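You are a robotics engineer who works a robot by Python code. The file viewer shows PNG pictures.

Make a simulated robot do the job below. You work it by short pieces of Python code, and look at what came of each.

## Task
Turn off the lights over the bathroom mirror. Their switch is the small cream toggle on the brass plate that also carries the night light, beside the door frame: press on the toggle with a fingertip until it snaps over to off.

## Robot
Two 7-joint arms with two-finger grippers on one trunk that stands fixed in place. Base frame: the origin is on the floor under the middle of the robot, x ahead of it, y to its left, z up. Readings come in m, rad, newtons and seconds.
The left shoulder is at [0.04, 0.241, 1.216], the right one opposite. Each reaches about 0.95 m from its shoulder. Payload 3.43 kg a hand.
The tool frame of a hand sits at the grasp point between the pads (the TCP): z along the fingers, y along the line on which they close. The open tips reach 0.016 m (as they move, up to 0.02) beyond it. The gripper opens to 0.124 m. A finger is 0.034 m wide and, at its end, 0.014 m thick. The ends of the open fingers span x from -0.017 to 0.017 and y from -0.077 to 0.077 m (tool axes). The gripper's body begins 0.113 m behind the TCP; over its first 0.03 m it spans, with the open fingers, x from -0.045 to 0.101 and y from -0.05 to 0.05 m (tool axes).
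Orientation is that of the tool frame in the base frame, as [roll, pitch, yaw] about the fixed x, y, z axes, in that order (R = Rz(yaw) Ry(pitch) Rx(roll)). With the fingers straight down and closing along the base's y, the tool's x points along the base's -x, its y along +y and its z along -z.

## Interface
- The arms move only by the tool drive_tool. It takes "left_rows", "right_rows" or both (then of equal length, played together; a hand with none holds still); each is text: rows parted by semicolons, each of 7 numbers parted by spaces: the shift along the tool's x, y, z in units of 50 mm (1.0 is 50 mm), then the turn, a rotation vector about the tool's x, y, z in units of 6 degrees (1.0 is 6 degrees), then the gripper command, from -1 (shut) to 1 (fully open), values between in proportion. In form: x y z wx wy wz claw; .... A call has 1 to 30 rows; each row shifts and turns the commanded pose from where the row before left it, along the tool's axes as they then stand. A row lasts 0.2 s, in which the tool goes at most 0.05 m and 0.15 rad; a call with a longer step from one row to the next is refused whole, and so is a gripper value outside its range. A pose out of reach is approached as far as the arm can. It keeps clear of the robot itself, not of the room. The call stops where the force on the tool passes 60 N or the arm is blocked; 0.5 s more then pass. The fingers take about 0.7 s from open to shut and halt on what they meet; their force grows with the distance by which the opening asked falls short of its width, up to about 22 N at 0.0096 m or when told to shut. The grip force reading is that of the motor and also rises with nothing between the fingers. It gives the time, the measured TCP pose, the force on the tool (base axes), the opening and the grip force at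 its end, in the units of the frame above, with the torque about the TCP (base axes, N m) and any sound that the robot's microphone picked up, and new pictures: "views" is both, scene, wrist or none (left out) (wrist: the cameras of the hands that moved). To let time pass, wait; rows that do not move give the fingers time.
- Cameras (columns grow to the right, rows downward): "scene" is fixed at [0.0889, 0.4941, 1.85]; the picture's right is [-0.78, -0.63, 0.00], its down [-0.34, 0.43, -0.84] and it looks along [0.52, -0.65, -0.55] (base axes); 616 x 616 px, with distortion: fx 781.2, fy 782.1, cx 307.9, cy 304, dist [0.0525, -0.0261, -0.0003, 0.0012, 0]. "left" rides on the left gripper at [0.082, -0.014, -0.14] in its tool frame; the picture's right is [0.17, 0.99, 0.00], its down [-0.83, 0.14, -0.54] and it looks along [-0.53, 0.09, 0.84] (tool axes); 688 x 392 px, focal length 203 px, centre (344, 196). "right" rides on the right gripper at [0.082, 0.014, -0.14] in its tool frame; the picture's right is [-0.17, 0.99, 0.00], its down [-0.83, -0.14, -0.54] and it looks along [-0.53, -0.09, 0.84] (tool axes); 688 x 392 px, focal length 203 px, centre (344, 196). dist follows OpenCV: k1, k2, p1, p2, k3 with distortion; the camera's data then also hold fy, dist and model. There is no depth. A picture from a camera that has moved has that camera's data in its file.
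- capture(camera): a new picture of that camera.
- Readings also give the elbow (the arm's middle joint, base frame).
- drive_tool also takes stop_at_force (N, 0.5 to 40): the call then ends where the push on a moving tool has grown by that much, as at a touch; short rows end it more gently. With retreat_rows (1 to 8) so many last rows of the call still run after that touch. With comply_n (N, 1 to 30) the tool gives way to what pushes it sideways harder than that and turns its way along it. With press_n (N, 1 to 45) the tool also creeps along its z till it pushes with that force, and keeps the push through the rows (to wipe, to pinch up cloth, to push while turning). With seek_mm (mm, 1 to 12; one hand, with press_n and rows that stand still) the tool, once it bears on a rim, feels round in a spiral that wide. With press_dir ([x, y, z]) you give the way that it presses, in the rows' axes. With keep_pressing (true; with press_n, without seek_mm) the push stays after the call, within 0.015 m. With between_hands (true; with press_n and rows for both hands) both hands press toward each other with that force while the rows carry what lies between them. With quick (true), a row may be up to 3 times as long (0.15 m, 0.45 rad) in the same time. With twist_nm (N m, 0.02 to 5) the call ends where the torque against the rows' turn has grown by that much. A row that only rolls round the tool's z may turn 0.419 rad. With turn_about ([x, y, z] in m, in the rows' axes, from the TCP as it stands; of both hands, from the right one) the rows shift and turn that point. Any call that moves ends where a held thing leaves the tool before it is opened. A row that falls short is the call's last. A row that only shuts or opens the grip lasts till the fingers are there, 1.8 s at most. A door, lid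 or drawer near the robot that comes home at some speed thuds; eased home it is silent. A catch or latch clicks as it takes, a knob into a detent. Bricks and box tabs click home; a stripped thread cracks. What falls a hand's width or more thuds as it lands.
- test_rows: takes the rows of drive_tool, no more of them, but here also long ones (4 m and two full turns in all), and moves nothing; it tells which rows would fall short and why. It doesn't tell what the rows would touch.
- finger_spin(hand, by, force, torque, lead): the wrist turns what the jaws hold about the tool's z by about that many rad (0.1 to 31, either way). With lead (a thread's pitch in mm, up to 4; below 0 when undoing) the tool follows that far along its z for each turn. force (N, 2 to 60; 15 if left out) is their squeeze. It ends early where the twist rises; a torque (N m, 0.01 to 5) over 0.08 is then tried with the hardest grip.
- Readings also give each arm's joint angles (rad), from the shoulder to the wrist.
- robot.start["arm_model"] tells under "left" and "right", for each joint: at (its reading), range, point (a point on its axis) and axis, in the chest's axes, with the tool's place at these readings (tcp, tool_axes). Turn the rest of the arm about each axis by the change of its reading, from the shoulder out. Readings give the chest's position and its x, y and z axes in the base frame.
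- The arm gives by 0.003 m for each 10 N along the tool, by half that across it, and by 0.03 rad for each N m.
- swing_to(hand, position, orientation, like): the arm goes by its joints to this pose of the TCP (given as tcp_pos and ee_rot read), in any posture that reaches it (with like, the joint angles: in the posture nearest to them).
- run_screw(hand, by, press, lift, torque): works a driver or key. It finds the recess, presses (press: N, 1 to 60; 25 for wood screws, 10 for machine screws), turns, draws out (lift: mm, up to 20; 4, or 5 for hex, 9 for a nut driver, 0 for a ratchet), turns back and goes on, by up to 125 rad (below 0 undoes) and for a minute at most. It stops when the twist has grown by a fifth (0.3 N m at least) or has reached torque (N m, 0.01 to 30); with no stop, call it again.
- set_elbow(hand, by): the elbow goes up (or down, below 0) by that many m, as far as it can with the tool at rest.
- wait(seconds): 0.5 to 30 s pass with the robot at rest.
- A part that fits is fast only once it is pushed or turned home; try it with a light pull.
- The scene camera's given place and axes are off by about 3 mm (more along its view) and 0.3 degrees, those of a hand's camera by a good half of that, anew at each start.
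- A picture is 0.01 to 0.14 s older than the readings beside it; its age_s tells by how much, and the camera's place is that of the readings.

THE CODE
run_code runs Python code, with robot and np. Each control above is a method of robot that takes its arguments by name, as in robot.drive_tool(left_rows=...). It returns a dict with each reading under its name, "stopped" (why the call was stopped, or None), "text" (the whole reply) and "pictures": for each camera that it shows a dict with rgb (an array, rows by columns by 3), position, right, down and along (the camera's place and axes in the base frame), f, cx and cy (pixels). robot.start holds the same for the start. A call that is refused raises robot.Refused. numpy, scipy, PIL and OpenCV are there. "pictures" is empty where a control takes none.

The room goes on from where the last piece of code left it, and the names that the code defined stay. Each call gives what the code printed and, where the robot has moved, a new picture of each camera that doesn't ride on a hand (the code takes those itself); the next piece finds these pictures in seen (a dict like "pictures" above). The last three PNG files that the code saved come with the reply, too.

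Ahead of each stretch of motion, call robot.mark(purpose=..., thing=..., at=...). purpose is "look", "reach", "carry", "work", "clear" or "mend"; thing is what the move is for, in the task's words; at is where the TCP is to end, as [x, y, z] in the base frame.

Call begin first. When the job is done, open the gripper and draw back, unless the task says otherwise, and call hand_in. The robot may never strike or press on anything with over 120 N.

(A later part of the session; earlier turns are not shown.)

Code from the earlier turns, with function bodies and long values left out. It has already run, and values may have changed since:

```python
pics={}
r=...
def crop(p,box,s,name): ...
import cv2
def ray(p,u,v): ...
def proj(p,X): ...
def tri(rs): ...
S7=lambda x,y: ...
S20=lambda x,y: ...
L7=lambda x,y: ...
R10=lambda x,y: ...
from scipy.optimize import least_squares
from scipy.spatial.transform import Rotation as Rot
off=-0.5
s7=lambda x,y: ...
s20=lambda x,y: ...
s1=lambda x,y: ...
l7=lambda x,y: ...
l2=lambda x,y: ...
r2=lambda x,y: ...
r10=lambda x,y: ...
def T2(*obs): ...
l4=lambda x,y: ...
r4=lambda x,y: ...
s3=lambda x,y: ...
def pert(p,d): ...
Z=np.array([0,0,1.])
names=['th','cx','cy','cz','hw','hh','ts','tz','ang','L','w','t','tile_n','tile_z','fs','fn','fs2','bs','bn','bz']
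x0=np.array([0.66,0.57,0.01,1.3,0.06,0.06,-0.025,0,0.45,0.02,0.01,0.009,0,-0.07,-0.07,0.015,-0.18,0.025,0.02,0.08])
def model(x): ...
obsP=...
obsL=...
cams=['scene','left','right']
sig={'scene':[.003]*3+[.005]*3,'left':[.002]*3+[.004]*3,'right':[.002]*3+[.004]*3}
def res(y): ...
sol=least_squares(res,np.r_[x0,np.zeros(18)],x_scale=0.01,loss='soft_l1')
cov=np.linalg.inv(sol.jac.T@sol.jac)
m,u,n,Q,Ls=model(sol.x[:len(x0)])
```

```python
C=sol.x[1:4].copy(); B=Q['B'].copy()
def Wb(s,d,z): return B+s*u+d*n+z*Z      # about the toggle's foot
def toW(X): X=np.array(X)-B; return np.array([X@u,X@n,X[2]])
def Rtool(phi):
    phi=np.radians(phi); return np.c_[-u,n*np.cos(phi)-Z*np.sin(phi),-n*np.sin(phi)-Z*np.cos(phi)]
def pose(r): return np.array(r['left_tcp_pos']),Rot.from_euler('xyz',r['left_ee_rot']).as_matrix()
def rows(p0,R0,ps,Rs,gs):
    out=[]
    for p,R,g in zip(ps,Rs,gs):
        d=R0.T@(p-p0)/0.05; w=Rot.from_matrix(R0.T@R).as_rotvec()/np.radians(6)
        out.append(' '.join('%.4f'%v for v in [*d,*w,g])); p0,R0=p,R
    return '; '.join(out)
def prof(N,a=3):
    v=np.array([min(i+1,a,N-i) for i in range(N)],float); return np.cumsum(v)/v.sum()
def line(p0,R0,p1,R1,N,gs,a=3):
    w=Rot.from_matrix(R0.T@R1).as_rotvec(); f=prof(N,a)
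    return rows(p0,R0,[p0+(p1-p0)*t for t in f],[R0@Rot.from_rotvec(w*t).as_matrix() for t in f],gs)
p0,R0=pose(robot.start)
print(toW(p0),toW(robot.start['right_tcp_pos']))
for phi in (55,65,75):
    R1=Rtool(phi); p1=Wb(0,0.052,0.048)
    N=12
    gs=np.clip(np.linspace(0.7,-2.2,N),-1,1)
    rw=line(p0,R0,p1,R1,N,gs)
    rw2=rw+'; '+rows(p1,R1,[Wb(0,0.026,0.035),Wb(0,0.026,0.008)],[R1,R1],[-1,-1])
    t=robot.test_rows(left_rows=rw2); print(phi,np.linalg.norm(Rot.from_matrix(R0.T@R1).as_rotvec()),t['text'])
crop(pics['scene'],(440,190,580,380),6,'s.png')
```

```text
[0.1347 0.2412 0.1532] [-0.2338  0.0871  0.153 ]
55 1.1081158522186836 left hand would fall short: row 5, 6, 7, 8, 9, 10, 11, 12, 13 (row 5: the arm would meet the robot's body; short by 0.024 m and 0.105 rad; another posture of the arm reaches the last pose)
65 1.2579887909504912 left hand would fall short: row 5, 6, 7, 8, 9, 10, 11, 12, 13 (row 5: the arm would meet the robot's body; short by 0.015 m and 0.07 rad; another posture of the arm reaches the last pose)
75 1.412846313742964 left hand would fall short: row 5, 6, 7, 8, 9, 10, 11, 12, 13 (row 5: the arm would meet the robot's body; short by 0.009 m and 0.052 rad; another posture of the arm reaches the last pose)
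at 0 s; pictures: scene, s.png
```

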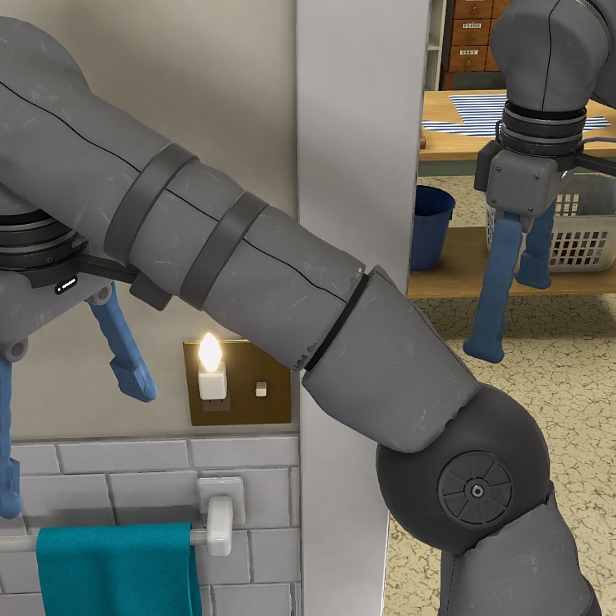

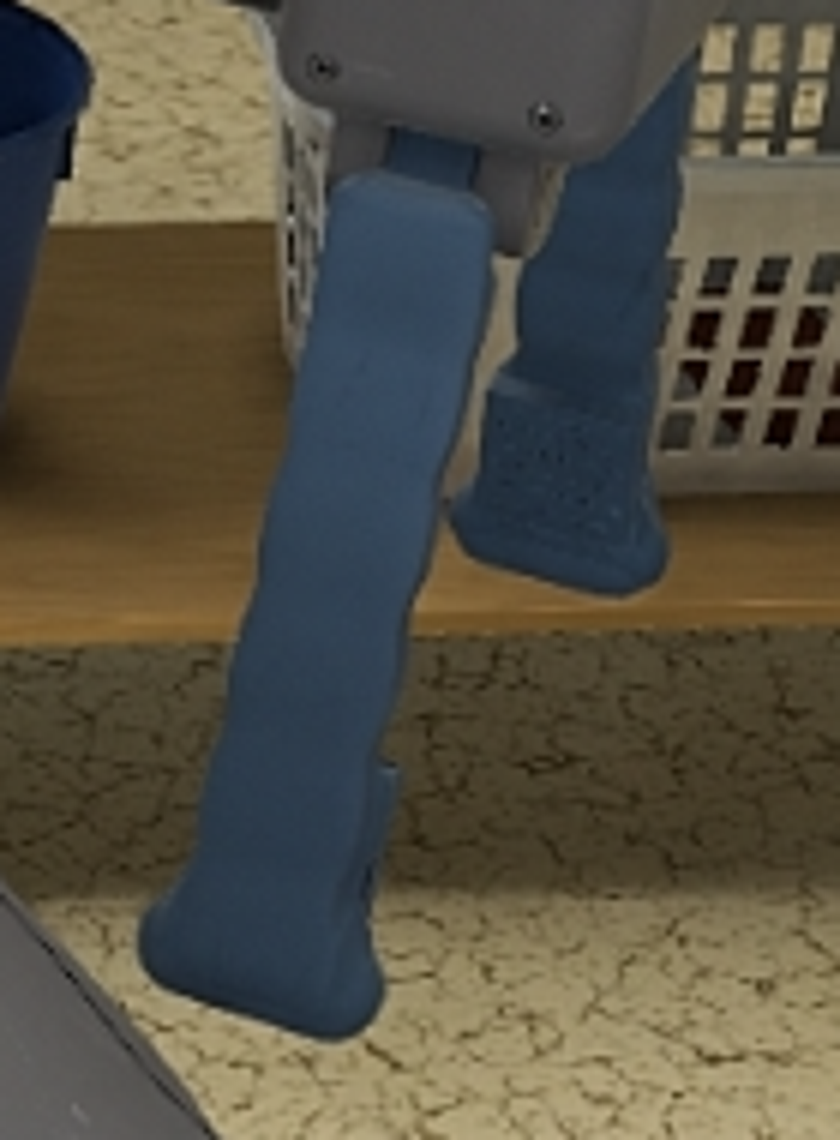

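```python
AM=robot.start['arm_model'];chest=np.array(robot.start['chest position'])
def fk(q,h='left'):
    a=AM[h];R=np.eye(3);t=np.zeros(3);pts=[]
    for i in range(7):
        p=np.array(a['point'][i]);pts.append(R@p+t+chest)
        Ri=Rot.from_rotvec(np.array(a['axis'][i])*(q[i]-a['at'][i])).as_matrix()
        t=R@(p-Ri@p)+t;R=R@Ri
    return R@np.array(a['tcp'])+t+chest,R@np.array(a['tool_axes']).T,np.array(pts)
q0=np.array(AM['left']['at']);lo,hi=np.array(AM['left']['range']).T
def ik(p,R,qs,h='left',w=1e-3):
    lo,hi=np.array(AM[h]['range']).T
    def f(q):
        pp,RR,_=fk(q,h);return np.r_[pp-p,0.3*Rot.from_matrix(RR@R.T).as_rotvec(),w*(q-qs)]
    s=least_squares(f,np.clip(qs,lo+1e-3,hi-1e-3),bounds=(lo,hi));return s.x,np.linalg.norm(s.fun[:6])
print(fk(q0))
R1=Rtool(65);p1=Wb(0,0.052,0.048);w=Rot.from_matrix(R0.T@R1).as_rotvec();q=q0.copy()
for t in prof(12):
    q,e=ik(p0+(p1-p0)*t,R0@Rot.from_rotvec(w*t).as_matrix(),q);print(round(t,2),q.round(2),round(e,4),fk(q)[2][3],fk(q)[2][5])
rng=np.random.default_rng(0);L=[]
for i in range(40):
    q,e=ik(p1,R1,rng.uniform(lo,hi))
    if e<1e-3:L.append((np.linalg.norm(q-q0),q.round(2),fk(q)[2][3]))
for l in sorted(L,key=lambda l:l[0]):print(l)
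```

```text
(array([0.5022, 0.2656, 1.4564]), array([[-0.9899, -0.1416,  0.0009],
       [-0.1416,  0.9899,  0.0002],
       [-0.0009,  0.0001, -1.    ]]), array([[0.041 , 0.1691, 1.2157],
       [0.041 , 0.242 , 1.2157],
       [0.092 , 0.2168, 1.3097],
       [0.2329, 0.1795, 1.523 ],
       [0.3154, 0.1933, 1.5959],
       [0.502 , 0.2655, 1.7014],
       [0.5021, 0.2655, 1.6464]]))
0.03 [ 2.64 -0.26  2.31  0.83 -0.59  2.81  1.66] 0.0 [0.2318 0.1691 1.5214] [0.499  0.2651 1.6975]
0.1 [ 2.63 -0.32  2.2   0.92 -0.42  2.78  1.69] 0.0 [0.2303 0.1501 1.5172] [0.4922 0.2665 1.6891]
0.2 [ 2.62 -0.4   2.09  1.05 -0.2   2.75  1.72] 0.0 [0.2283 0.1237 1.5091] [0.481  0.2676 1.6737]
0.3 [ 2.73 -0.4   2.29  1.19  0.04  2.42  2.07] 0.0 [0.1987 0.1205 1.5248] [0.469  0.2673 1.6552]
0.4 [ 2.82 -0.4   2.42  1.33  0.22  2.2   2.28] 0.0 [0.1731 0.1178 1.5355] [0.4563 0.2653 1.6338]
0.5 [ 2.89 -0.4   2.53  1.46  0.38  2.01  2.43] 0.0 [0.15   0.1153 1.5432] [0.4432 0.2612 1.6095]
0.6 [ 2.92 -0.4   2.57  1.55  0.53  1.92  2.48] 0.0118 [0.1429 0.1145 1.5451] [0.4377 0.2664 1.5856]
0.7 [ 2.91 -0.4   2.57  1.63  0.67  1.88  2.46] 0.0312 [0.1453 0.1145 1.5444] [0.4367 0.2771 1.5602]
0.8 [ 2.9  -0.4   2.57  1.71  0.8   1.87  2.43] 0.0518 [0.15   0.1145 1.5428] [0.4358 0.2872 1.5314]
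0.9 [ 2.87 -0.4   2.57  1.78  0.93  1.87  2.36] 0.0737 [0.1575 0.1145 1.5402] [0.4349 0.2962 1.4995]
0.97 [ 2.85 -0.4   2.57  1.83  1.01  1.89  2.31] 0.0889 [0.1642 0.1145 1.5378] [0.4343 0.3015 1.4768]
1.0 [ 2.84 -0.4   2.57  1.86  1.04  1.9   2.28] 0.0967 [0.168  0.1145 1.5363] [0.4339 0.3039 1.4651]
(np.float64(5.228481627970239), array([ 1.59,  0.68, -0.81,  2.05, -2.21,  1.5 , -1.46]), array([0.3396, 0.4548, 1.2418]))
(np.float64(5.244280689803044), array([ 1.63,  0.71, -0.87,  2.05, -2.17,  1.44, -1.43]), array([0.3331, 0.4622, 1.2523]))
(np.float64(5.264682734116112), array([ 1.35,  0.39, -0.44,  2.05, -2.62,  1.99, -1.8 ]), array([0.3821, 0.3702, 1.1669]))
(np.float64(5.401161779991229), array([ 1.29,  0.24, -0.31,  2.05, -2.86,  2.24, -2.01]), array([0.3927, 0.3211, 1.1433]))
(np.float64(5.674523305423624), array([ 2.25,  0.86, -1.65,  2.05, -1.73,  0.83, -1.19]), array([0.2474, 0.4981, 1.38  ]))
(np.float64(5.757234307854547), array([ 2.34,  0.85, -1.76,  2.05, -1.66,  0.75, -1.18]), array([0.2353, 0.4962, 1.3969]))
(np.float64(5.763972605338261), array([ 2.35,  0.85, -1.77,  2.05, -1.66,  0.75, -1.18]), array([0.2343, 0.496 , 1.3982]))
(np.float64(5.826497605506458), array([-0.6 ,  2.34,  1.14,  2.05, -1.5 ,  0.58, -1.18]), array([0.2078, 0.4863, 1.434 ]))
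(np.float64(5.829095589765318), array([-0.59,  2.34,  1.12,  2.05, -1.49,  0.56, -1.18]), array([0.2054, 0.485 , 1.4372]))
(np.float64(5.8370359062055295), array([ 2.43,  0.83, -1.87,  2.05, -1.6 ,  0.68, -1.17]), array([0.2239, 0.493 , 1.4124]))
(np.float64(6.245709563939938), array([ 1.8 ,  0.79, -1.09,  2.05,  1.8 , -1.24,  2.5 ]), array([0.308 , 0.4831, 1.2916]))
(np.float64(6.2464263147672785), array([ 1.79,  0.79, -1.08,  2.05,  1.8 , -1.25,  2.5 ]), array([0.3093, 0.4823, 1.2894]))
(np.float64(6.2485295818899065), array([ 1.77,  0.78, -1.05,  2.05,  1.8 , -1.27,  2.5 ]), array([0.3123, 0.4803, 1.285 ]))
(np.float64(6.260407837548824), array([ 2.09,  0.85, -1.45,  2.05,  1.82, -0.97,  2.43]), array([0.2692, 0.4976, 1.349 ]))
(np.float64(6.269850684867127), array([ 1.65,  0.73, -0.91,  2.05,  1.8 , -1.41,  2.53]), array([0.3288, 0.4666, 1.2592]))
(np.float64(6.308072156985721), array([ 1.55,  0.66, -0.77,  2.05,  1.8 , -1.55,  2.56]), array([0.3449, 0.4482, 1.2331]))
(np.float64(6.324174471443881), array([ 1.23, -0.03, -0.1 ,  2.05,  2.8 ,  2.77, -2.6 ]), array([0.3963, 0.2291, 1.1222]))
(np.float64(6.328049362763237), array([ 1.23, -0.06, -0.08,  2.05,  2.68,  2.86, -2.71]), array([0.3956, 0.2185, 1.1214]))
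(np.float64(6.418662573630528), array([ 2.6 ,  0.78, -2.09,  2.05,  1.97, -0.52,  2.21]), array([0.1977, 0.4806, 1.4474]))
(np.float64(6.6582071877520725), array([-1.11,  2.29,  1.76,  2.05,  1.82, -1.02,  2.44]), array([0.276 , 0.4964, 1.3392]))
(np.float64(6.668286658984983), array([ 2.89,  0.59, -2.48,  2.05, -0.54,  0.21, -1.78]), array([0.143 , 0.4284, 1.5157]))
(np.float64(6.831898268510635), array([ 2.89,  0.59, -2.48,  2.05,  2.69, -0.21,  1.48]), array([0.1432, 0.4287, 1.5155]))
(np.float64(7.068343202920912), array([ 1.23, -0.01, -0.12,  2.05,  2.05, -2.72,  2.93]), array([0.3967, 0.2358, 1.1228]))
(np.float64(7.137489422422715), array([ 1.23, -0.03, -0.1 ,  2.05,  2.09, -2.79,  2.97]), array([0.3962, 0.2269, 1.1219]))
at 0 s; pictures: none, as the robot has not moved
```

```python
def pose(r,h='right'): return np.array(r[h+'_tcp_pos']),Rot.from_euler('xyz',r[h+'_ee_rot']).as_matrix()
p0,R0=pose(robot.start);q0=np.array(AM['right']['at'])
print([toW(x) for x in fk(np.array(AM['left']['at']))[2]])
for phi in (45,55,65):
    R1=Rtool(phi); p1=Wb(0,0.052,0.048);N=12
    gs=np.clip(np.linspace(0.7,-2.2,N),-1,1)
    rw2=line(p0,R0,p1,R1,N,gs)+'; '+rows(p1,R1,[Wb(0,0.026,0.035),Wb(0,0.026,0.008)],[R1,R1],[-1,-1])
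    t=robot.test_rows(right_rows=rw2); print(phi,t)
    w=Rot.from_matrix(R0.T@R1).as_rotvec();q=q0.copy()
    for t in prof(12):
        q,e=ik(p0+(p1-p0)*t,R0@Rot.from_rotvec(w*t).as_matrix(),q,'right');P_=fk(q,'right')[2];print(round(t,2),q.round(2),round(e,4),toW(P_[3]),toW(P_[4]),toW(P_[5]))
```

```text
[array([-0.2753,  0.4734, -0.0873]), array([-0.2272,  0.5282, -0.0873]), array([-0.2055,  0.4757,  0.0067]), array([-0.124 ,  0.3548,  0.22  ]), array([-0.0528,  0.3109,  0.2929]), array([0.1352, 0.2424, 0.3984]), array([0.1352, 0.2423, 0.3434])]
45 {'stopped': None, 'text': 'every row is in reach', 'every row is in reach': '', 'pictures': {}}
0.03 [ 2.82  0.34 -1.92  1.36 -1.51  2.57  2.96] 0.0 [-0.5136  0.0137  0.2462] [-0.4249  0.0279  0.3114] [-0.2245  0.0922  0.3944]
0.1 [ 2.81  0.29 -1.94  1.34 -1.54  2.55  2.92] 0.0 [-0.4993  0.0226  0.2485] [-0.4087  0.0376  0.3108] [-0.2057  0.1024  0.3867]
0.2 [ 2.79  0.22 -1.96  1.32 -1.58  2.53  2.86] 0.0 [-0.4779  0.0361  0.2503] [-0.3847  0.0523  0.3083] [-0.1783  0.1179  0.3739]
0.3 [ 2.78  0.16 -1.98  1.29 -1.62  2.5   2.81] 0.0 [-0.4565  0.0494  0.2502] [-0.361   0.0668  0.3041] [-0.1521  0.1332  0.3595]
0.4 [ 2.76  0.09 -2.    1.27 -1.65  2.47  2.77] 0.0 [-0.4354  0.0624  0.2482] [-0.338  0.081  0.298] [-0.1269  0.1484  0.3437]
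0.5 [ 2.74  0.03 -2.01  1.24 -1.69  2.43  2.73] 0.0 [-0.4147  0.0752  0.2445] [-0.3155  0.0949  0.2901] [-0.1029  0.1632  0.3265]
0.6 [ 2.71 -0.03 -2.03  1.21 -1.72  2.39  2.7 ] 0.0 [-0.3945  0.0875  0.239 ] [-0.2938  0.1083  0.2807] [-0.0801  0.1774  0.3078]
0.7 [ 2.69 -0.1  -2.05  1.19 -1.76  2.35  2.67] 0.0 [-0.3749  0.0993  0.2319] [-0.2728  0.1211  0.2696] [-0.0584  0.1908  0.2879]
0.8 [ 2.66 -0.15 -2.06  1.16 -1.8   2.3   2.65] 0.0 [-0.356   0.1107  0.2232] [-0.2527  0.1333  0.2571] [-0.0379  0.2034  0.2668]
0.9 [ 2.63 -0.21 -2.08  1.13 -1.83  2.26  2.62] 0.0 [-0.3377  0.1214  0.2131] [-0.2334  0.1446  0.2432] [-0.0184  0.2149  0.2445]
0.97 [ 2.61 -0.25 -2.1   1.11 -1.86  2.23  2.61] 0.0 [-0.326   0.1282  0.2056] [-0.2211  0.1517  0.2331] [-0.006   0.2219  0.2291]
1.0 [ 2.6  -0.27 -2.11  1.1  -1.87  2.21  2.61] 0.0 [-0.3202  0.1314  0.2016] [-0.215   0.1551  0.2279] [-0.      0.2252  0.2212]
55 {'stopped': None, 'text': 'every row is in reach', 'every row is in reach': '', 'pictures': {}}
0.03 [ 2.82  0.33 -1.93  1.36 -1.52  2.57  2.96] 0.0 [-0.5135  0.015   0.2467] [-0.4247  0.0293  0.3118] [-0.2241  0.0936  0.3943]
0.1 [ 2.82  0.28 -1.95  1.34 -1.55  2.56  2.91] 0.0 [-0.499   0.0264  0.25  ] [-0.4081  0.0418  0.3118] [-0.2046  0.1066  0.3863]
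0.2 [ 2.81  0.21 -1.97  1.32 -1.6   2.54  2.85] 0.0 [-0.4772  0.0432  0.2528] [-0.3835  0.0603  0.3098] [-0.1763  0.1261  0.3724]
0.3 [ 2.79  0.13 -2.    1.3  -1.64  2.5   2.8 ] 0.0 [-0.4555  0.0595  0.2532] [-0.3593  0.0783  0.3054] [-0.1493  0.1455  0.3562]
0.4 [ 2.78  0.06 -2.01  1.28 -1.68  2.47  2.76] 0.0 [-0.4341  0.0752  0.2514] [-0.3358  0.0956  0.2986] [-0.1238  0.1643  0.3378]
0.5 [ 2.76 -0.01 -2.03  1.26 -1.72  2.43  2.73] 0.0 [-0.4132  0.0901  0.2475] [-0.313   0.1122  0.2897] [-0.0997  0.1824  0.3173]
0.6 [ 2.74 -0.07 -2.05  1.24 -1.76  2.38  2.71] 0.0 [-0.3929  0.1042  0.2418] [-0.291   0.128   0.2788] [-0.077   0.1995  0.2948]
0.7 [ 2.72 -0.14 -2.07  1.22 -1.81  2.34  2.69] 0.0 [-0.3732  0.1175  0.2342] [-0.2699  0.1427  0.266 ] [-0.0557  0.2153  0.2705]
0.8 [ 2.7  -0.2  -2.09  1.21 -1.85  2.29  2.68] 0.0 [-0.3543  0.1301  0.225 ] [-0.2498  0.1564  0.2516] [-0.0358  0.2295  0.2446]
0.9 [ 2.67 -0.26 -2.11  1.19 -1.9   2.24  2.67] 0.0 [-0.3361  0.1418  0.2142] [-0.2306  0.169   0.2355] [-0.0173  0.2421  0.2172]
0.97 [ 2.65 -0.3  -2.13  1.18 -1.93  2.21  2.67] 0.0 [-0.3243  0.149   0.2063] [-0.2183  0.1767  0.224 ] [-0.0056  0.2494  0.1982]
1.0 [ 2.64 -0.32 -2.14  1.17 -1.95  2.19  2.67] 0.0 [-0.3186  0.1525  0.202 ] [-0.2123  0.1803  0.218 ] [-0.      0.2527  0.1885]
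65 {'stopped': None, 'text': 'right hand would fall short: row 8, 9, 10, 11, 12 (row 8: the arm would meet the other arm; short by 0.014 m and 0.07 rad; another posture of the arm reaches the last pose)', 'right hand would fall short': 'row 8, 9, 10, 11, 12 (row 8: the arm would meet the other arm; short by 0.014 m and 0.07 rad; another posture of the arm reaches the last pose)', 'pictures': {}}
0.03 [ 2.82  0.33 -1.93  1.36 -1.52  2.57  2.96] 0.0 [-0.5134  0.0163  0.2473] [-0.4245  0.0307  0.3122] [-0.2237  0.095   0.3943]
0.1 [ 2.82  0.27 -1.95  1.35 -1.56  2.56  2.9 ] 0.0 [-0.4986  0.0302  0.2515] [-0.4075  0.0459  0.3128] [-0.2034  0.1107  0.3859]
0.2 [ 2.82  0.19 -1.99  1.32 -1.61  2.54  2.84] 0.0 [-0.4764  0.0504  0.2552] [-0.3822  0.0682  0.3111] [-0.1742  0.1343  0.3705]
0.3 [ 2.81  0.11 -2.01  1.31 -1.66  2.51  2.79] 0.0 [-0.4544  0.0697  0.2559] [-0.3575  0.0897  0.3062] [-0.1466  0.1575  0.3521]
0.4 [ 2.8   0.03 -2.03  1.29 -1.71  2.47  2.76] 0.0 [-0.4327  0.0878  0.2541] [-0.3334  0.1101  0.2985] [-0.1206  0.1797  0.3307]
0.5 [ 2.79 -0.04 -2.05  1.28 -1.76  2.43  2.74] 0.0 [-0.4115  0.1048  0.2498] [-0.3102  0.1292  0.2882] [-0.0964  0.2007  0.3064]
0.6 [ 2.77 -0.11 -2.07  1.27 -1.81  2.38  2.73] 0.0 [-0.3909  0.1208  0.2435] [-0.2879  0.1471  0.2754] [-0.0738  0.2201  0.2795]
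0.7 [ 2.75 -0.18 -2.09  1.26 -1.86  2.33  2.72] 0.0 [-0.371   0.1357  0.2351] [-0.2666  0.1637  0.2605] [-0.0529  0.2374  0.2503]
0.8 [ 2.73 -0.25 -2.12  1.26 -1.91  2.28  2.72] 0.0 [-0.3517  0.1496  0.225 ] [-0.2462  0.1787  0.2436] [-0.0337  0.2523  0.219 ]
0.9 [ 2.7  -0.31 -2.15  1.25 -1.96  2.23  2.72] 0.0 [-0.3332  0.1625  0.2131] [-0.2269  0.1922  0.2248] [-0.0161  0.2646  0.1859]
0.97 [ 2.68 -0.35 -2.17  1.25 -2.    2.2   2.73] 0.0 [-0.3212  0.1705  0.2043] [-0.2145  0.2002  0.2114] [-0.0052  0.2712  0.1631]
1.0 [ 2.67 -0.38 -2.18  1.24 -2.02  2.18  2.73] 0.0 [-0.3153  0.1742  0.1996] [-0.2085  0.2039  0.2044] [-0.      0.274   0.1515]
at 0 s; pictures: scene
```

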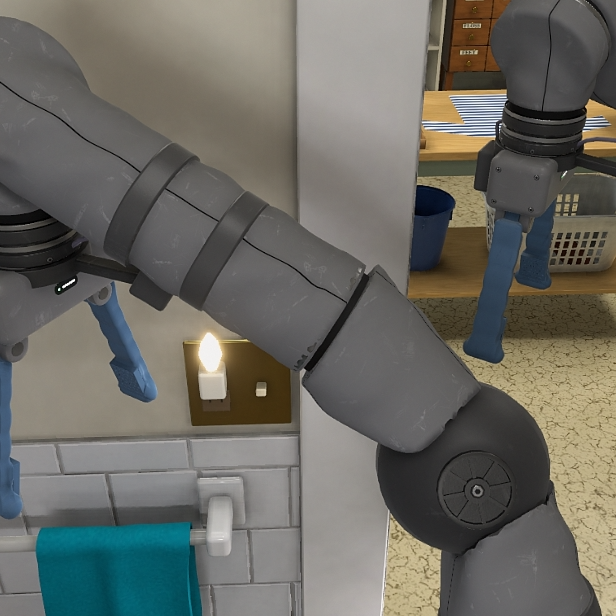

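```python
R1=Rtool(50); p1=Wb(0,0.040,0.055); pc=Wb(-0.13,0.115,0.065); N=13
f=prof(N); w=Rot.from_matrix(R0.T@R1).as_rotvec()
ps=[(1-t)**2*p0+2*t*(1-t)*pc+t*t*p1 for t in f]; Rs=[R0@Rot.from_rotvec(w*t).as_matrix() for t in f]
gs=np.clip(1-0.5*np.arange(1,N+1),-1,1)
PL=fk(np.array(AM['left']['at'])); chain=lambda P:np.vstack([np.linspace(a,b,15) for a,b in zip(P[:-1],P[1:])])
LA=np.vstack([chain(np.vstack([PL[2][1:],PL[0]])),pics['left']['position']])
q=q0.copy()
for p,R in zip(ps,Rs):
    q,e=ik(p,R,q,'right');F=fk(q,'right');RA=chain(np.vstack([F[2][1:],F[0]]))
    tips=np.array([toW(p+R@np.array([x,-0.077,0.02])) for x in(-.017,.017)])
    arm=np.array([toW(x) for x in chain(F[2][1:])]); 
    dfr=np.hypot(np.minimum(arm[:,0]+0.151,0),np.maximum(arm[:,1]-0.012,0)).min()
    print(toW(p),'open tip',tips[tips[:,1].argmin()],'cam',toW(p+R@np.array([.1,.014,-.14])),'arms',np.linalg.norm(RA[:,None]-LA[None],axis=2).min().round(3),'frame',dfr.round(3))
rw=rows(p0,R0,ps,Rs,gs)
print(robot.test_rows(right_rows=rw+'; '+rows(p1,R1,[Wb(0,0.026,0.04),Wb(0,0.026,0.01),Wb(-0.02,0.09,0.05)],[R1]*3,[-1]*3))['text'])
```

```text
[-0.2275  0.0887  0.1477] open tip [-0.2542  0.014   0.1298] cam [-0.3039  0.1574  0.2865] arms 0.278 frame 0.111
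[-0.2147  0.0913  0.1376] open tip [-0.2392  0.015   0.124 ] cam [-0.2913  0.1646  0.2739] arms 0.26 frame 0.112
[-0.1952  0.0939  0.1236] open tip [-0.2161  0.0156  0.1164] cam [-0.2724  0.1737  0.2557] arms 0.231 frame 0.117
[-0.1752  0.0947  0.1108] open tip [-0.1924  0.0152  0.1102] cam [-0.2536  0.1807  0.2383] arms 0.201 frame 0.128
[-0.1549  0.0938  0.0993] open tip [-0.168   0.0137  0.1052] cam [-0.2347  0.1856  0.2218] arms 0.171 frame 0.141
[-0.134   0.0912  0.0891] open tip [-0.143   0.0113  0.1014] cam [-0.2157  0.1883  0.2062] arms 0.143 frame 0.148
[-0.1128  0.0869  0.0802] open tip [-0.1175  0.0079  0.0988] cam [-0.1967  0.1887  0.1915] arms 0.12 frame 0.154
[-0.0911  0.0809  0.0726] open tip [-0.0915  0.0034  0.0973] cam [-0.1776  0.1869  0.1778] arms 0.104 frame 0.158
[-0.069   0.0733  0.0663] open tip [-0.065  -0.002   0.0968] cam [-0.1584  0.1828  0.1652] arms 0.096 frame 0.161
[-0.0464  0.0639  0.0612] open tip [-0.038  -0.0085  0.0973] cam [-0.1391  0.1763  0.1537] arms 0.098 frame 0.163
[-0.0234  0.0528  0.0575] open tip [-0.0107 -0.0161  0.0988] cam [-0.1197  0.1675  0.1434] arms 0.108 frame 0.163
[-0.0079  0.0445  0.0557] open tip [ 0.0077 -0.0218  0.1002] cam [-0.1066  0.1603  0.1372] arms 0.11 frame 0.163
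[-0.     0.04   0.055] open tip [ 0.017  -0.0248  0.1011] cam [-0.1     0.1562  0.1343] arms 0.111 frame 0.162
every row is in reach
at 0 s; pictures: scene
```

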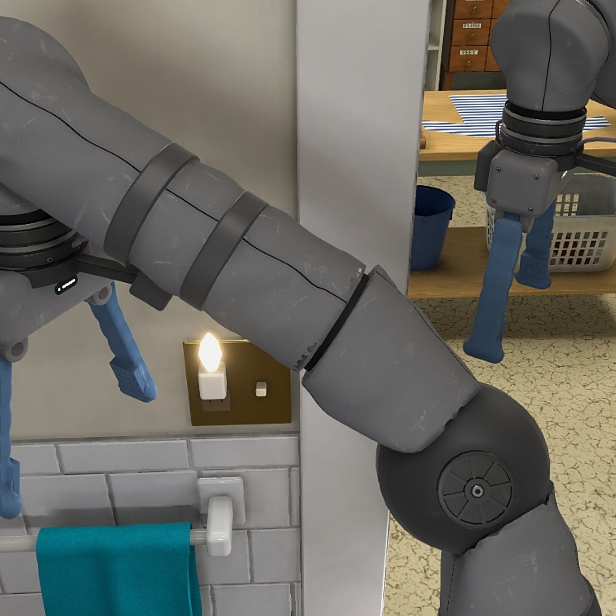

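```python
def plan(phi,p1,pc,N=13,pw=1.0):
    R1=Rtool(phi);f=prof(N); w=Rot.from_matrix(R0.T@R1).as_rotvec()
    ps=[(1-t)**2*p0+2*t*(1-t)*pc+t*t*p1 for t in f]; Rs=[R0@Rot.from_rotvec(w*t**pw).as_matrix() for t in f]
    q=q0.copy();ds=[];ts=[]
    for p,R in zip(ps,Rs):
        q,e=ik(p,R,q,'right');F=fk(q,'right');RA=chain(np.vstack([F[2][1:],F[0]]))
        ds.append(np.linalg.norm(RA[:,None]-LA[None],axis=2).min())
        ts.append(min(toW(p+R@np.array([x,-0.05,-0.113]))[1] for x in(-.045,.1)))
    return ps,Rs,np.round(ds,3),np.round(min(ts),3)
for phi in(40,45,50):
    for cz in (0.065,0.03):
        ps,Rs,ds,ts=plan(phi,Wb(0,0.040,0.052),Wb(-0.14,0.115,cz));print(phi,cz,ds,ts)
```

```text
40 0.065 [0.279 0.264 0.239 0.214 0.188 0.164 0.144 0.128 0.118 0.114 0.117 0.112
 0.111] 0.025
40 0.03 [0.279 0.263 0.238 0.211 0.185 0.162 0.143 0.129 0.121 0.118 0.12  0.113
 0.111] 0.025
45 0.065 [0.278 0.263 0.236 0.208 0.18  0.155 0.133 0.117 0.107 0.105 0.111 0.11
 0.109] 0.025
45 0.03 [0.278 0.262 0.235 0.206 0.177 0.153 0.133 0.119 0.111 0.11  0.115 0.111
 0.109] 0.025
50 0.065 [0.278 0.261 0.233 0.203 0.173 0.145 0.122 0.106 0.098 0.099 0.109 0.112
 0.113] 0.025
50 0.03 [0.278 0.261 0.232 0.2   0.17  0.144 0.123 0.109 0.103 0.105 0.113 0.114
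 0.113] 0.025
at 0 s; pictures: none, as the robot has not moved
```

```python
p1=Wb(0,0.040,0.053);R1=Rtool(45)
ps,Rs,ds,ts=plan(45,p1,Wb(-0.14,0.12,0.04),N=12)
rw=rows(p0,R0,ps,Rs,[-1]*len(ps))
t=robot.test_rows(right_rows=rw+'; '+rows(p1,R1,[Wb(0,0.026,0.04),Wb(0,0.026,0.01),Wb(-0.04,0.10,0.05)],[R1]*3,[-1]*3))['text'];print(t)
assert t.startswith('every row')
robot.mark(purpose='reach',thing='cream toggle on the brass plate',at=[float(v) for v in p1])
r=robot.drive_tool(right_rows=rw,views='both');print(r['text'])
pc_,Rc_=p1,R1
p,R=pose(r);print(toW(p),Rot.from_matrix(R1.T@R).as_rotvec())
A={'right':r['pictures']['right'],'scene':r['pictures']['scene'],'left':robot.capture(camera='left')['pictures']['left']}
crop(A['right'],(0,0,688,392),2,'r.png');crop(A['right'],(270,110,420,250),7,'r2.png');crop(A['left'],(0,0,344,260),4,'l.png')
```

```text
right hand would fall short: row 15 (row 15: the arm would meet the other arm; short by 0.026 m and 0.0 rad; no clear posture reaches the last pose from here; it does with the tool turned by [0.192, 0.175, 0.0] rad about the base axes)
Traceback (most recent call last):
  File "code11", line 6, in <module>
    assert t.startswith('every row')
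           ~~~~~~~~~~~~^^^^^^^^^^^^^
AssertionError
at 0 s; pictures: scene
```

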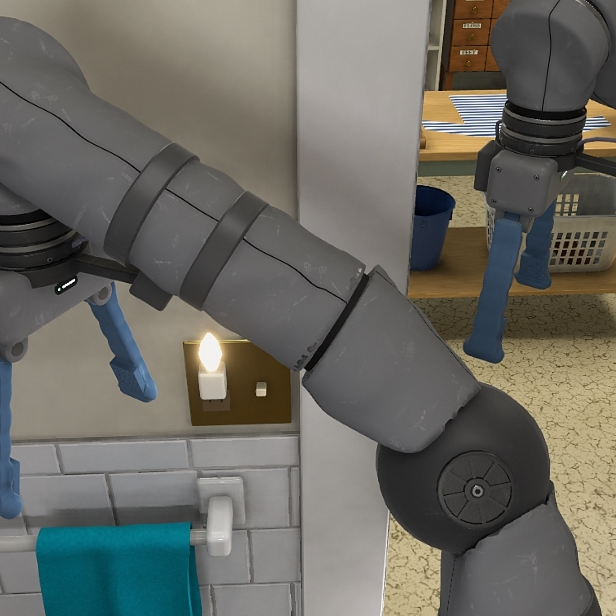

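```python
t=robot.test_rows(right_rows=rw+'; '+rows(p1,R1,[Wb(0,0.026,0.04),Wb(0,0.026,0.01),Wb(-0.03,0.14,0.0)],[R1,R1,Rtool(15)],[-1,-1,1]))['text'];print(t)
assert t.startswith('every row')
robot.mark(purpose='reach',thing='cream toggle on the brass plate',at=[float(v) for v in p1])
r=robot.drive_tool(right_rows=rw,views='both');print(r['text'])
pc_,Rc_=p1,R1
p,R=pose(r);print(toW(p),Rot.from_matrix(R1.T@R).as_rotvec())
A={'right':r['pictures']['right'],'scene':r['pictures']['scene'],'left':robot.capture(camera='left')['pictures']['left']}
crop(A['right'],(0,0,688,392),2,'r.png');crop(A['right'],(270,110,420,250),7,'r2.png');crop(A['left'],(0,0,344,260),4,'l.png')
```

```text
every row is in reach
t: 3.0
left_tcp_pos: [0.5026, 0.2643, 1.4562]
left_ee_rot: [-3.141, 0.001, -3.001]
left_wrist_force: [-0.2, 0.6, 0.2]
left_ft_torque: [-0.01, 0.01, -0.03]
left_grip_width: 0.1242
left_finger_force: 0.1
left_joint angles: [2.644, -0.23, 2.365, 0.782, -0.705, 2.84, 1.639]
left_elbow: [0.2318, 0.179, 1.5234]
right_tcp_pos: [0.5327, 0.0256, 1.3575]
right_ee_rot: [-2.357, -0.001, -2.427]
right_wrist_force: [-0.7, -0.1, 0.0]
right_ft_torque: [-0.03, -0.02, 0.01]
right_grip_width: 0.0
right_finger_force: 20.5
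right_joint angles: [2.581, -0.258, -2.094, 1.068, -1.925, 2.244, 2.562]
right_elbow: [0.2393, -0.1214, 1.5019]
right joints allow a turn about the tool's z of: [0.524, -0.524]
chest position: [0.0011, 0.0007, 1.2157]
chest axes: [[1.0, 0.0, -0.0001], [0.0, 1.0, 0.0], [0.0001, 0.0, 1.0]]
[0.0003 0.0416 0.0545] [-0.0008  0.0037  0.0023]
at 3 s; pictures: scene, r.png, r2.png, l.png
```

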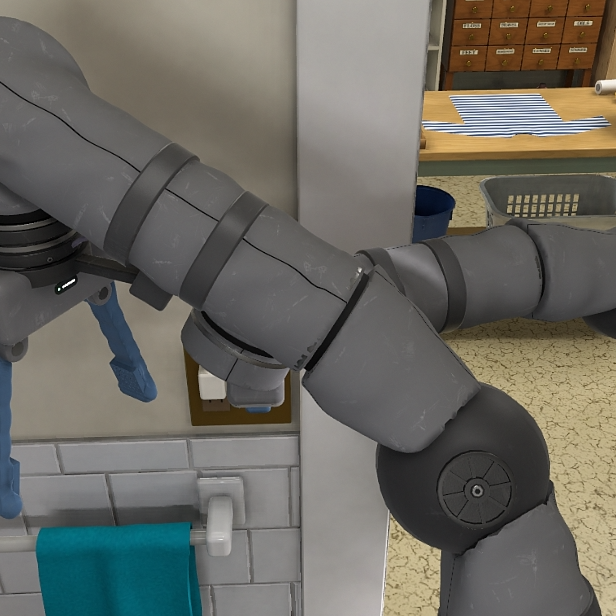

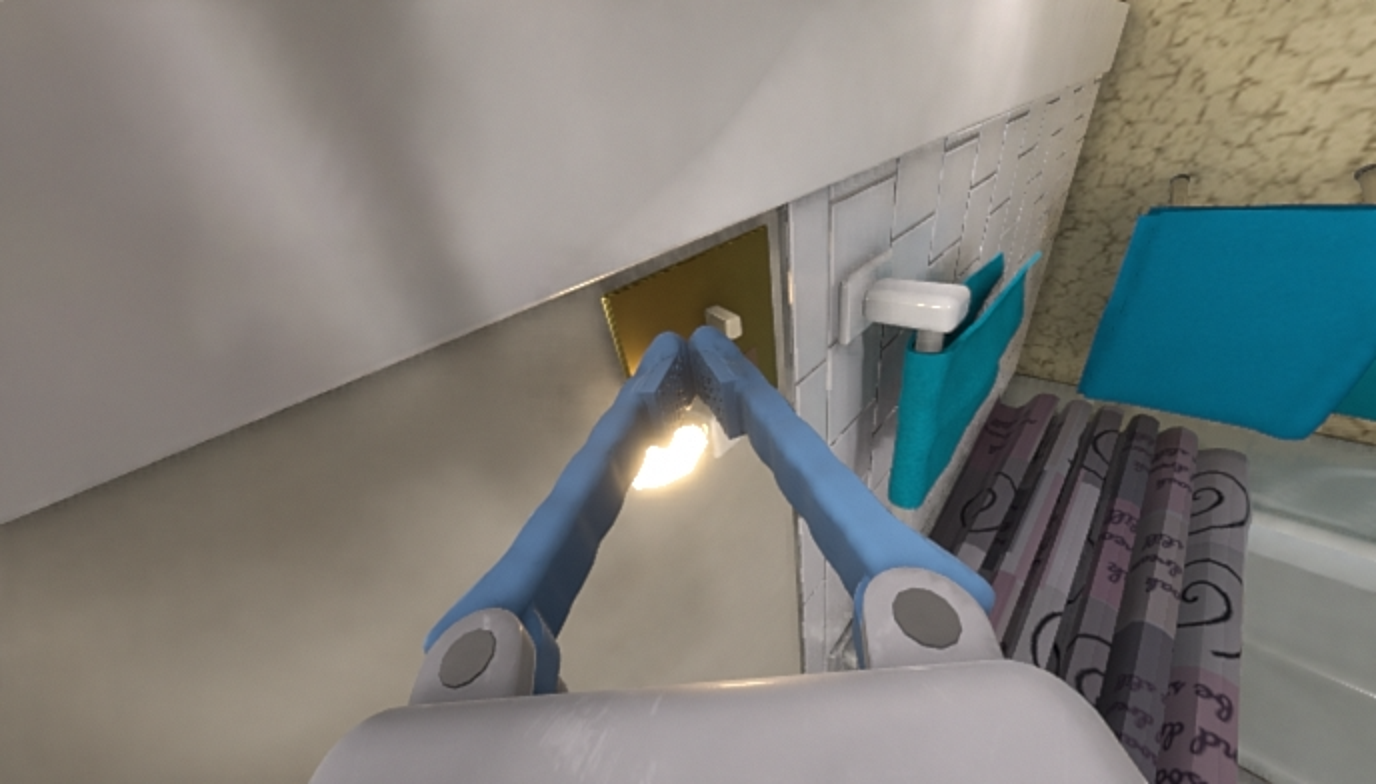

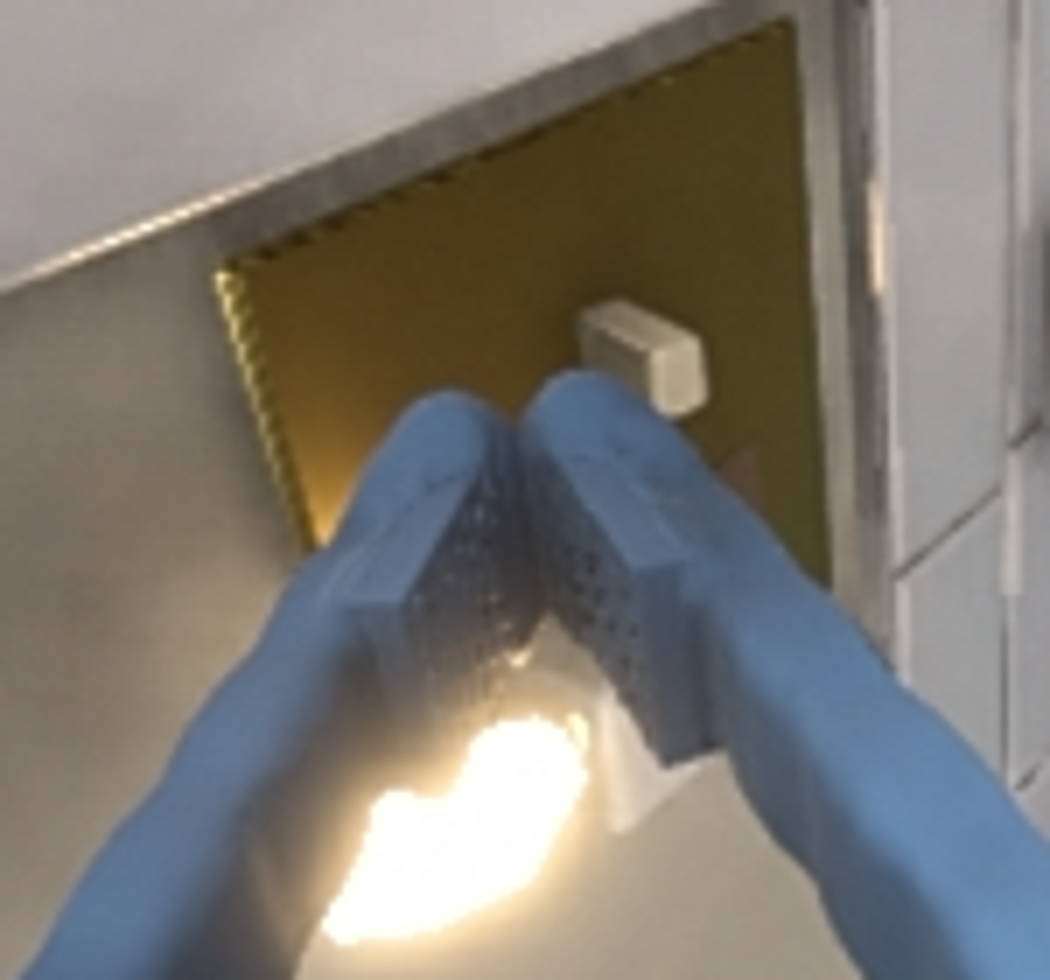

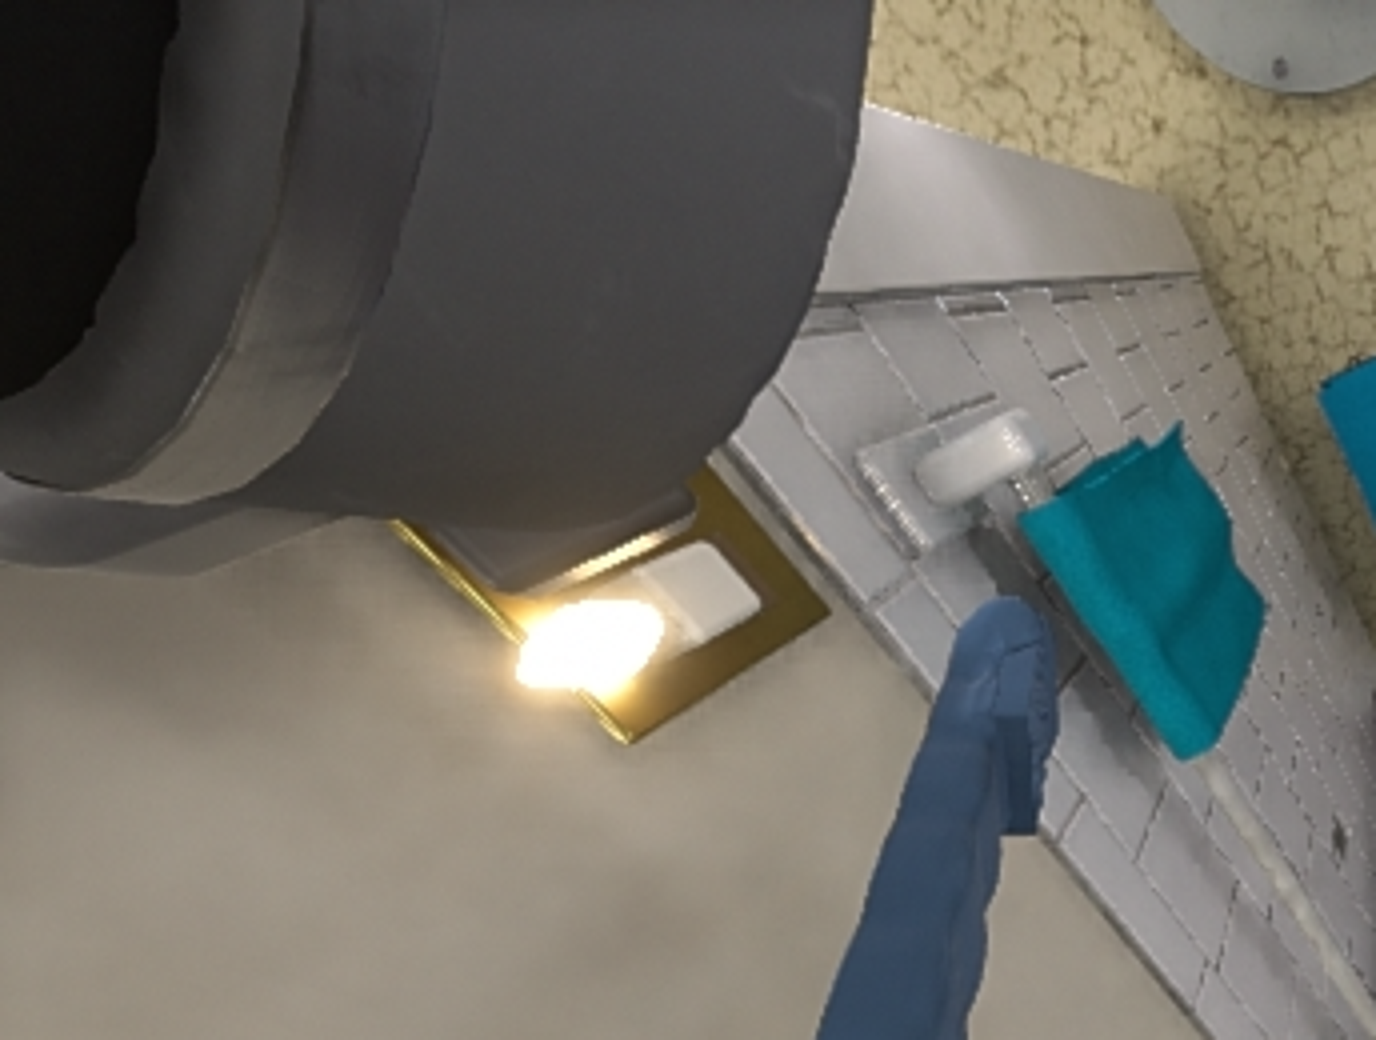

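```python
pics['right2']=A['right'];cams=['scene','left','right','right2'];sig['right2']=[.002]*3+[.004]*3
a7=lambda x,y:('right2',np.array([270+x/7+off,110+y/7+off]))
a2=lambda x,y:('right2',np.array([x/2+off,y/2+off]))
newP=[('plTR',a7(232,262)),('plBR',a7(795,15)),('baseTR',a7(579,314)),('baseBR',a7(620,296)),('tipTR',a7(652,350)),('tipBR',a7(701,333)),('tipBL',a7(710,402)),('tipTL',a7(660,424))]
for k,(c,uv) in newP: print(k,uv,proj(pics[c],Q[k]))
obsP+=newP;obsL+=[('plT',a7(320,540)),('plB',a7(833,585)),('frame',a2(5,521)),('frame',a2(1108,70)),('tile',a2(788,210)),('tile',a2(805,665))]
sol2=least_squares(res,np.r_[sol.x,np.zeros(6)],x_scale=0.01,loss='soft_l1')
cov=np.linalg.inv(sol2.jac.T@sol2.jac)
m2,u2,n2,Q2,_=model(sol2.x[:len(x0)])
print({k:(round(float(m2[k]),4),round(float(np.sqrt(cov[i,i])),4)) for i,k in enumerate(names)})
print(sol2.x[len(x0):].reshape(4,6),np.abs(sol2.fun).max())
for k in Q2:print(k,toW(Q2[k]))
# fingertip ends in tool frame (on the plane x=+0.011)
for nm,px in dict(lo_c=(585,425),up_c=(452,447),lo_end=(578,369),up_end=(448,390),lo_out=(660,420)).items():
    o,d=ray(pics['right2'],*a7(*px)[1]);o=R.T@(o-p);d=R.T@d
    print(nm,[ (o+d*(x-o[0])/d[0]).round(4) for x in (0.010,0.015)])
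```

```text
plTR [302.6429 146.9286] [298.0085 145.5145]
plBR [383.0714 111.6429] [380.0034 110.8044]
baseTR [352.2143 154.3571] [347.4707 151.3456]
baseBR [358.0714 151.7857] [352.8198 148.5368]
tipTR [362.6429 159.5   ] [358.5446 157.489 ]
tipBR [369.6429 157.0714] [365.5868 154.9969]
tipBL [370.9286 166.9286] [366.7694 165.0642]
tipTL [363.7857 170.0714] [359.94   167.5998]
{'th': (0.7199, 0.0037), 'cx': (0.5781, 0.0024), 'cy': (0.0121, 0.002), 'cz': (1.3036, 0.0026), 'hw': (0.0565, 0.0004), 'hh': (0.0575, 0.0006), 'ts': (-0.0244, 0.0003), 'tz': (-0.0016, 0.0006), 'ang': (0.3364, 0.0254), 'L': (0.0251, 0.0012), 'w': (0.0107, 0.0004), 't': (0.0081, 0.0004), 'tile_n': (0.0017, 0.0023), 'tile_z': (-0.0765, 0.0027), 'fs': (-0.0671, 0.0007), 'fn': (0.0114, 0.0014), 'fs2': (-0.1753, 0.001), 'bs': (0.027, 0.0006), 'bn': (0.0156, 0.0014), 'bz': (0.0826, 0.0013)}
[[ 0.0022  0.0001  0.0005 -0.0017 -0.0016  0.0017]
 [-0.0017  0.0031 -0.002   0.003  -0.0005 -0.0006]
 [ 0.0002 -0.0002  0.0003 -0.0012 -0.0008  0.0008]
 [ 0.0004 -0.0024  0.001   0.0007 -0.0005 -0.0011]] 2.1970623310163737
plTL [0.082  0.0016 0.0581]
plTR [-0.0309  0.0014  0.0581]
plBL [ 0.082   0.0016 -0.0569]
plBR [-0.0309  0.0014 -0.0569]
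tipc [0.0011 0.0252 0.0073]
B [ 0.0011  0.0015 -0.001 ]
bulb [0.0525 0.0172 0.0832]
tipTL [0.0064 0.0239 0.0111]
baseTL [0.0065 0.0015 0.0033]
tipTR [-0.0042  0.0239  0.0111]
baseTR [-0.0042  0.0015  0.0033]
tipBL [0.0064 0.0265 0.0035]
baseBL [ 0.0065  0.0015 -0.0053]
tipBR [-0.0042  0.0265  0.0035]
baseBR [-0.0042  0.0015 -0.0053]
lo_c [array([0.01  , 0.0106, 0.0079]), array([ 0.015 ,  0.011 , -0.0025])]
up_c [array([ 0.01  , -0.005 ,  0.0074]), array([ 0.015 , -0.0036, -0.003 ])]
lo_end [array([0.01  , 0.0103, 0.0242]), array([0.015 , 0.0107, 0.0126])]
up_end [array([ 0.01  , -0.0063,  0.0239]), array([ 0.015 , -0.0048,  0.0124])]
lo_out [array([0.01  , 0.0192, 0.0063]), array([ 0.015,  0.019, -0.004])]
at 3 s; pictures: none, as the robot has not moved
```

```python
TP={'left':pose(robot.start,'left'),'right':pose(robot.start,'right'),'right2':pose(r,'right')}
for c,pxs in {'right':[r2(522,357),r2(868,302)],'left':[l2(503,298),l2(853,353)],'right2':[a7(448,390),a7(578,369)]}.items():
    pp,RR=TP[c];o_=[]
    for _,uv in pxs:
        o,d=ray(pics[c],*uv);o=RR.T@(o-pp);d=RR.T@d;o_.append(o+d*(0.012-o[2])/d[2])
    print(c,o,o_,np.mean(o_,0))
crop(pics['right'],(235,135,465,245),6,'r.png');crop(pics['left'],(225,135,455,245),6,'l.png')
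```

```text
right [ 0.0824  0.0134 -0.1399] [array([ 0.0157, -0.069 ,  0.012 ]), array([0.0161, 0.0729, 0.012 ])] [0.0159 0.002  0.012 ]
left [ 0.0829 -0.014  -0.1414] [array([ 0.0172, -0.0765,  0.012 ]), array([0.0174, 0.0674, 0.012 ])] [ 0.0173 -0.0045  0.012 ]
right2 [ 0.0816  0.0154 -0.1419] [array([ 0.0152, -0.0047,  0.012 ]), array([0.0153, 0.0107, 0.012 ])] [0.0152 0.003  0.012 ]
at 3 s; pictures: r.png, l.png
```

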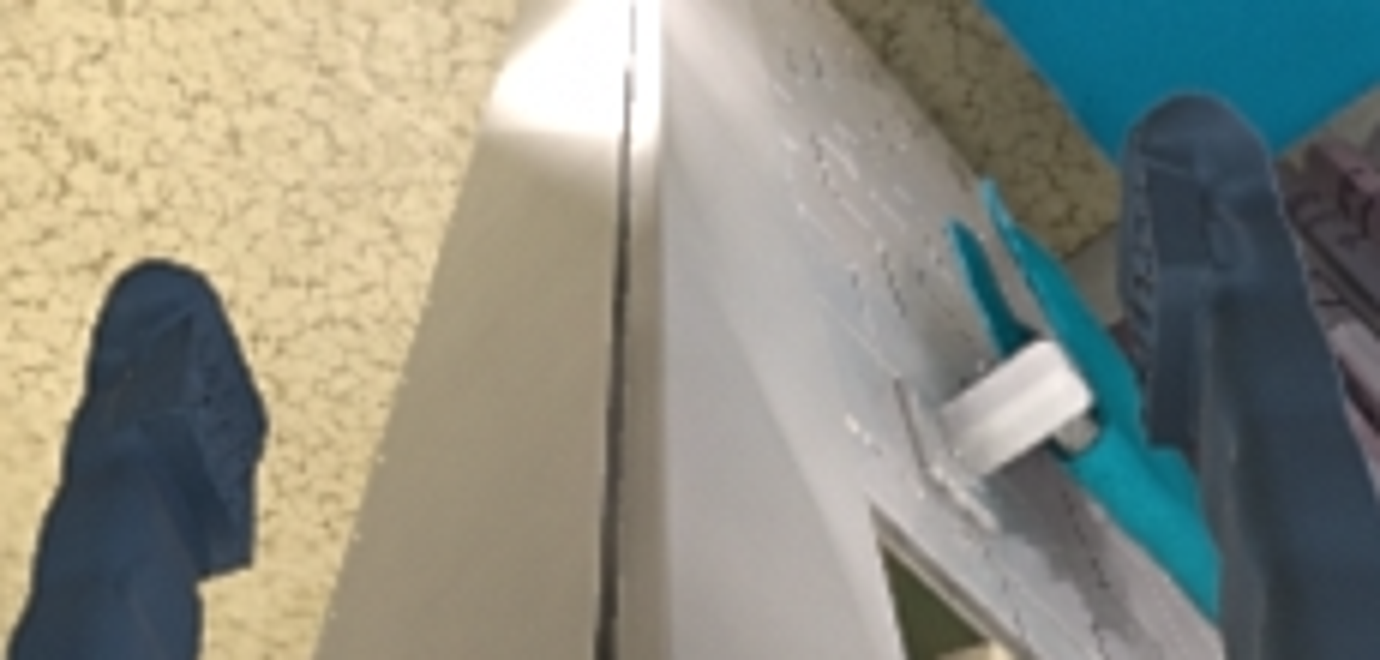

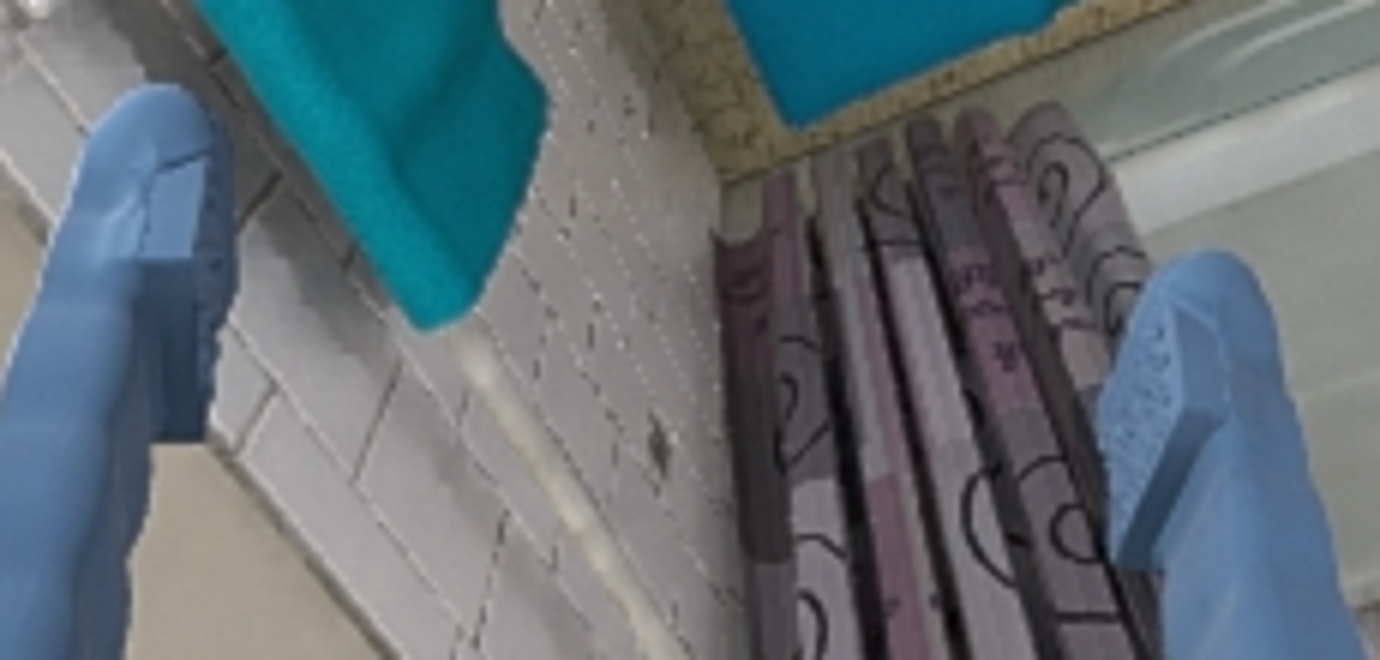

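```python
cp=pert(pics['right2'],sol2.x[-6:])
cam_nom=np.array([0.082,0.014,-0.14])
est=[]
for px,y in (((448,390),-0.0077),((578,369),0.0077)):
    tl=np.array([0.0160,y,0.0115]);o,d=ray(cp,*a7(*px)[1]);X=o+d*np.linalg.norm(tl-cam_nom)
    est.append(toW(X-R@tl))
print(est,toW(p),toW(Q2['B']))
```

```text
[array([-0.001 ,  0.0428,  0.0542]), array([-0.0012,  0.0428,  0.0544])] [0.0003 0.0416 0.0545] [ 0.0011  0.0015 -0.001 ]
at 3 s; pictures: none, as the robot has not moved
```

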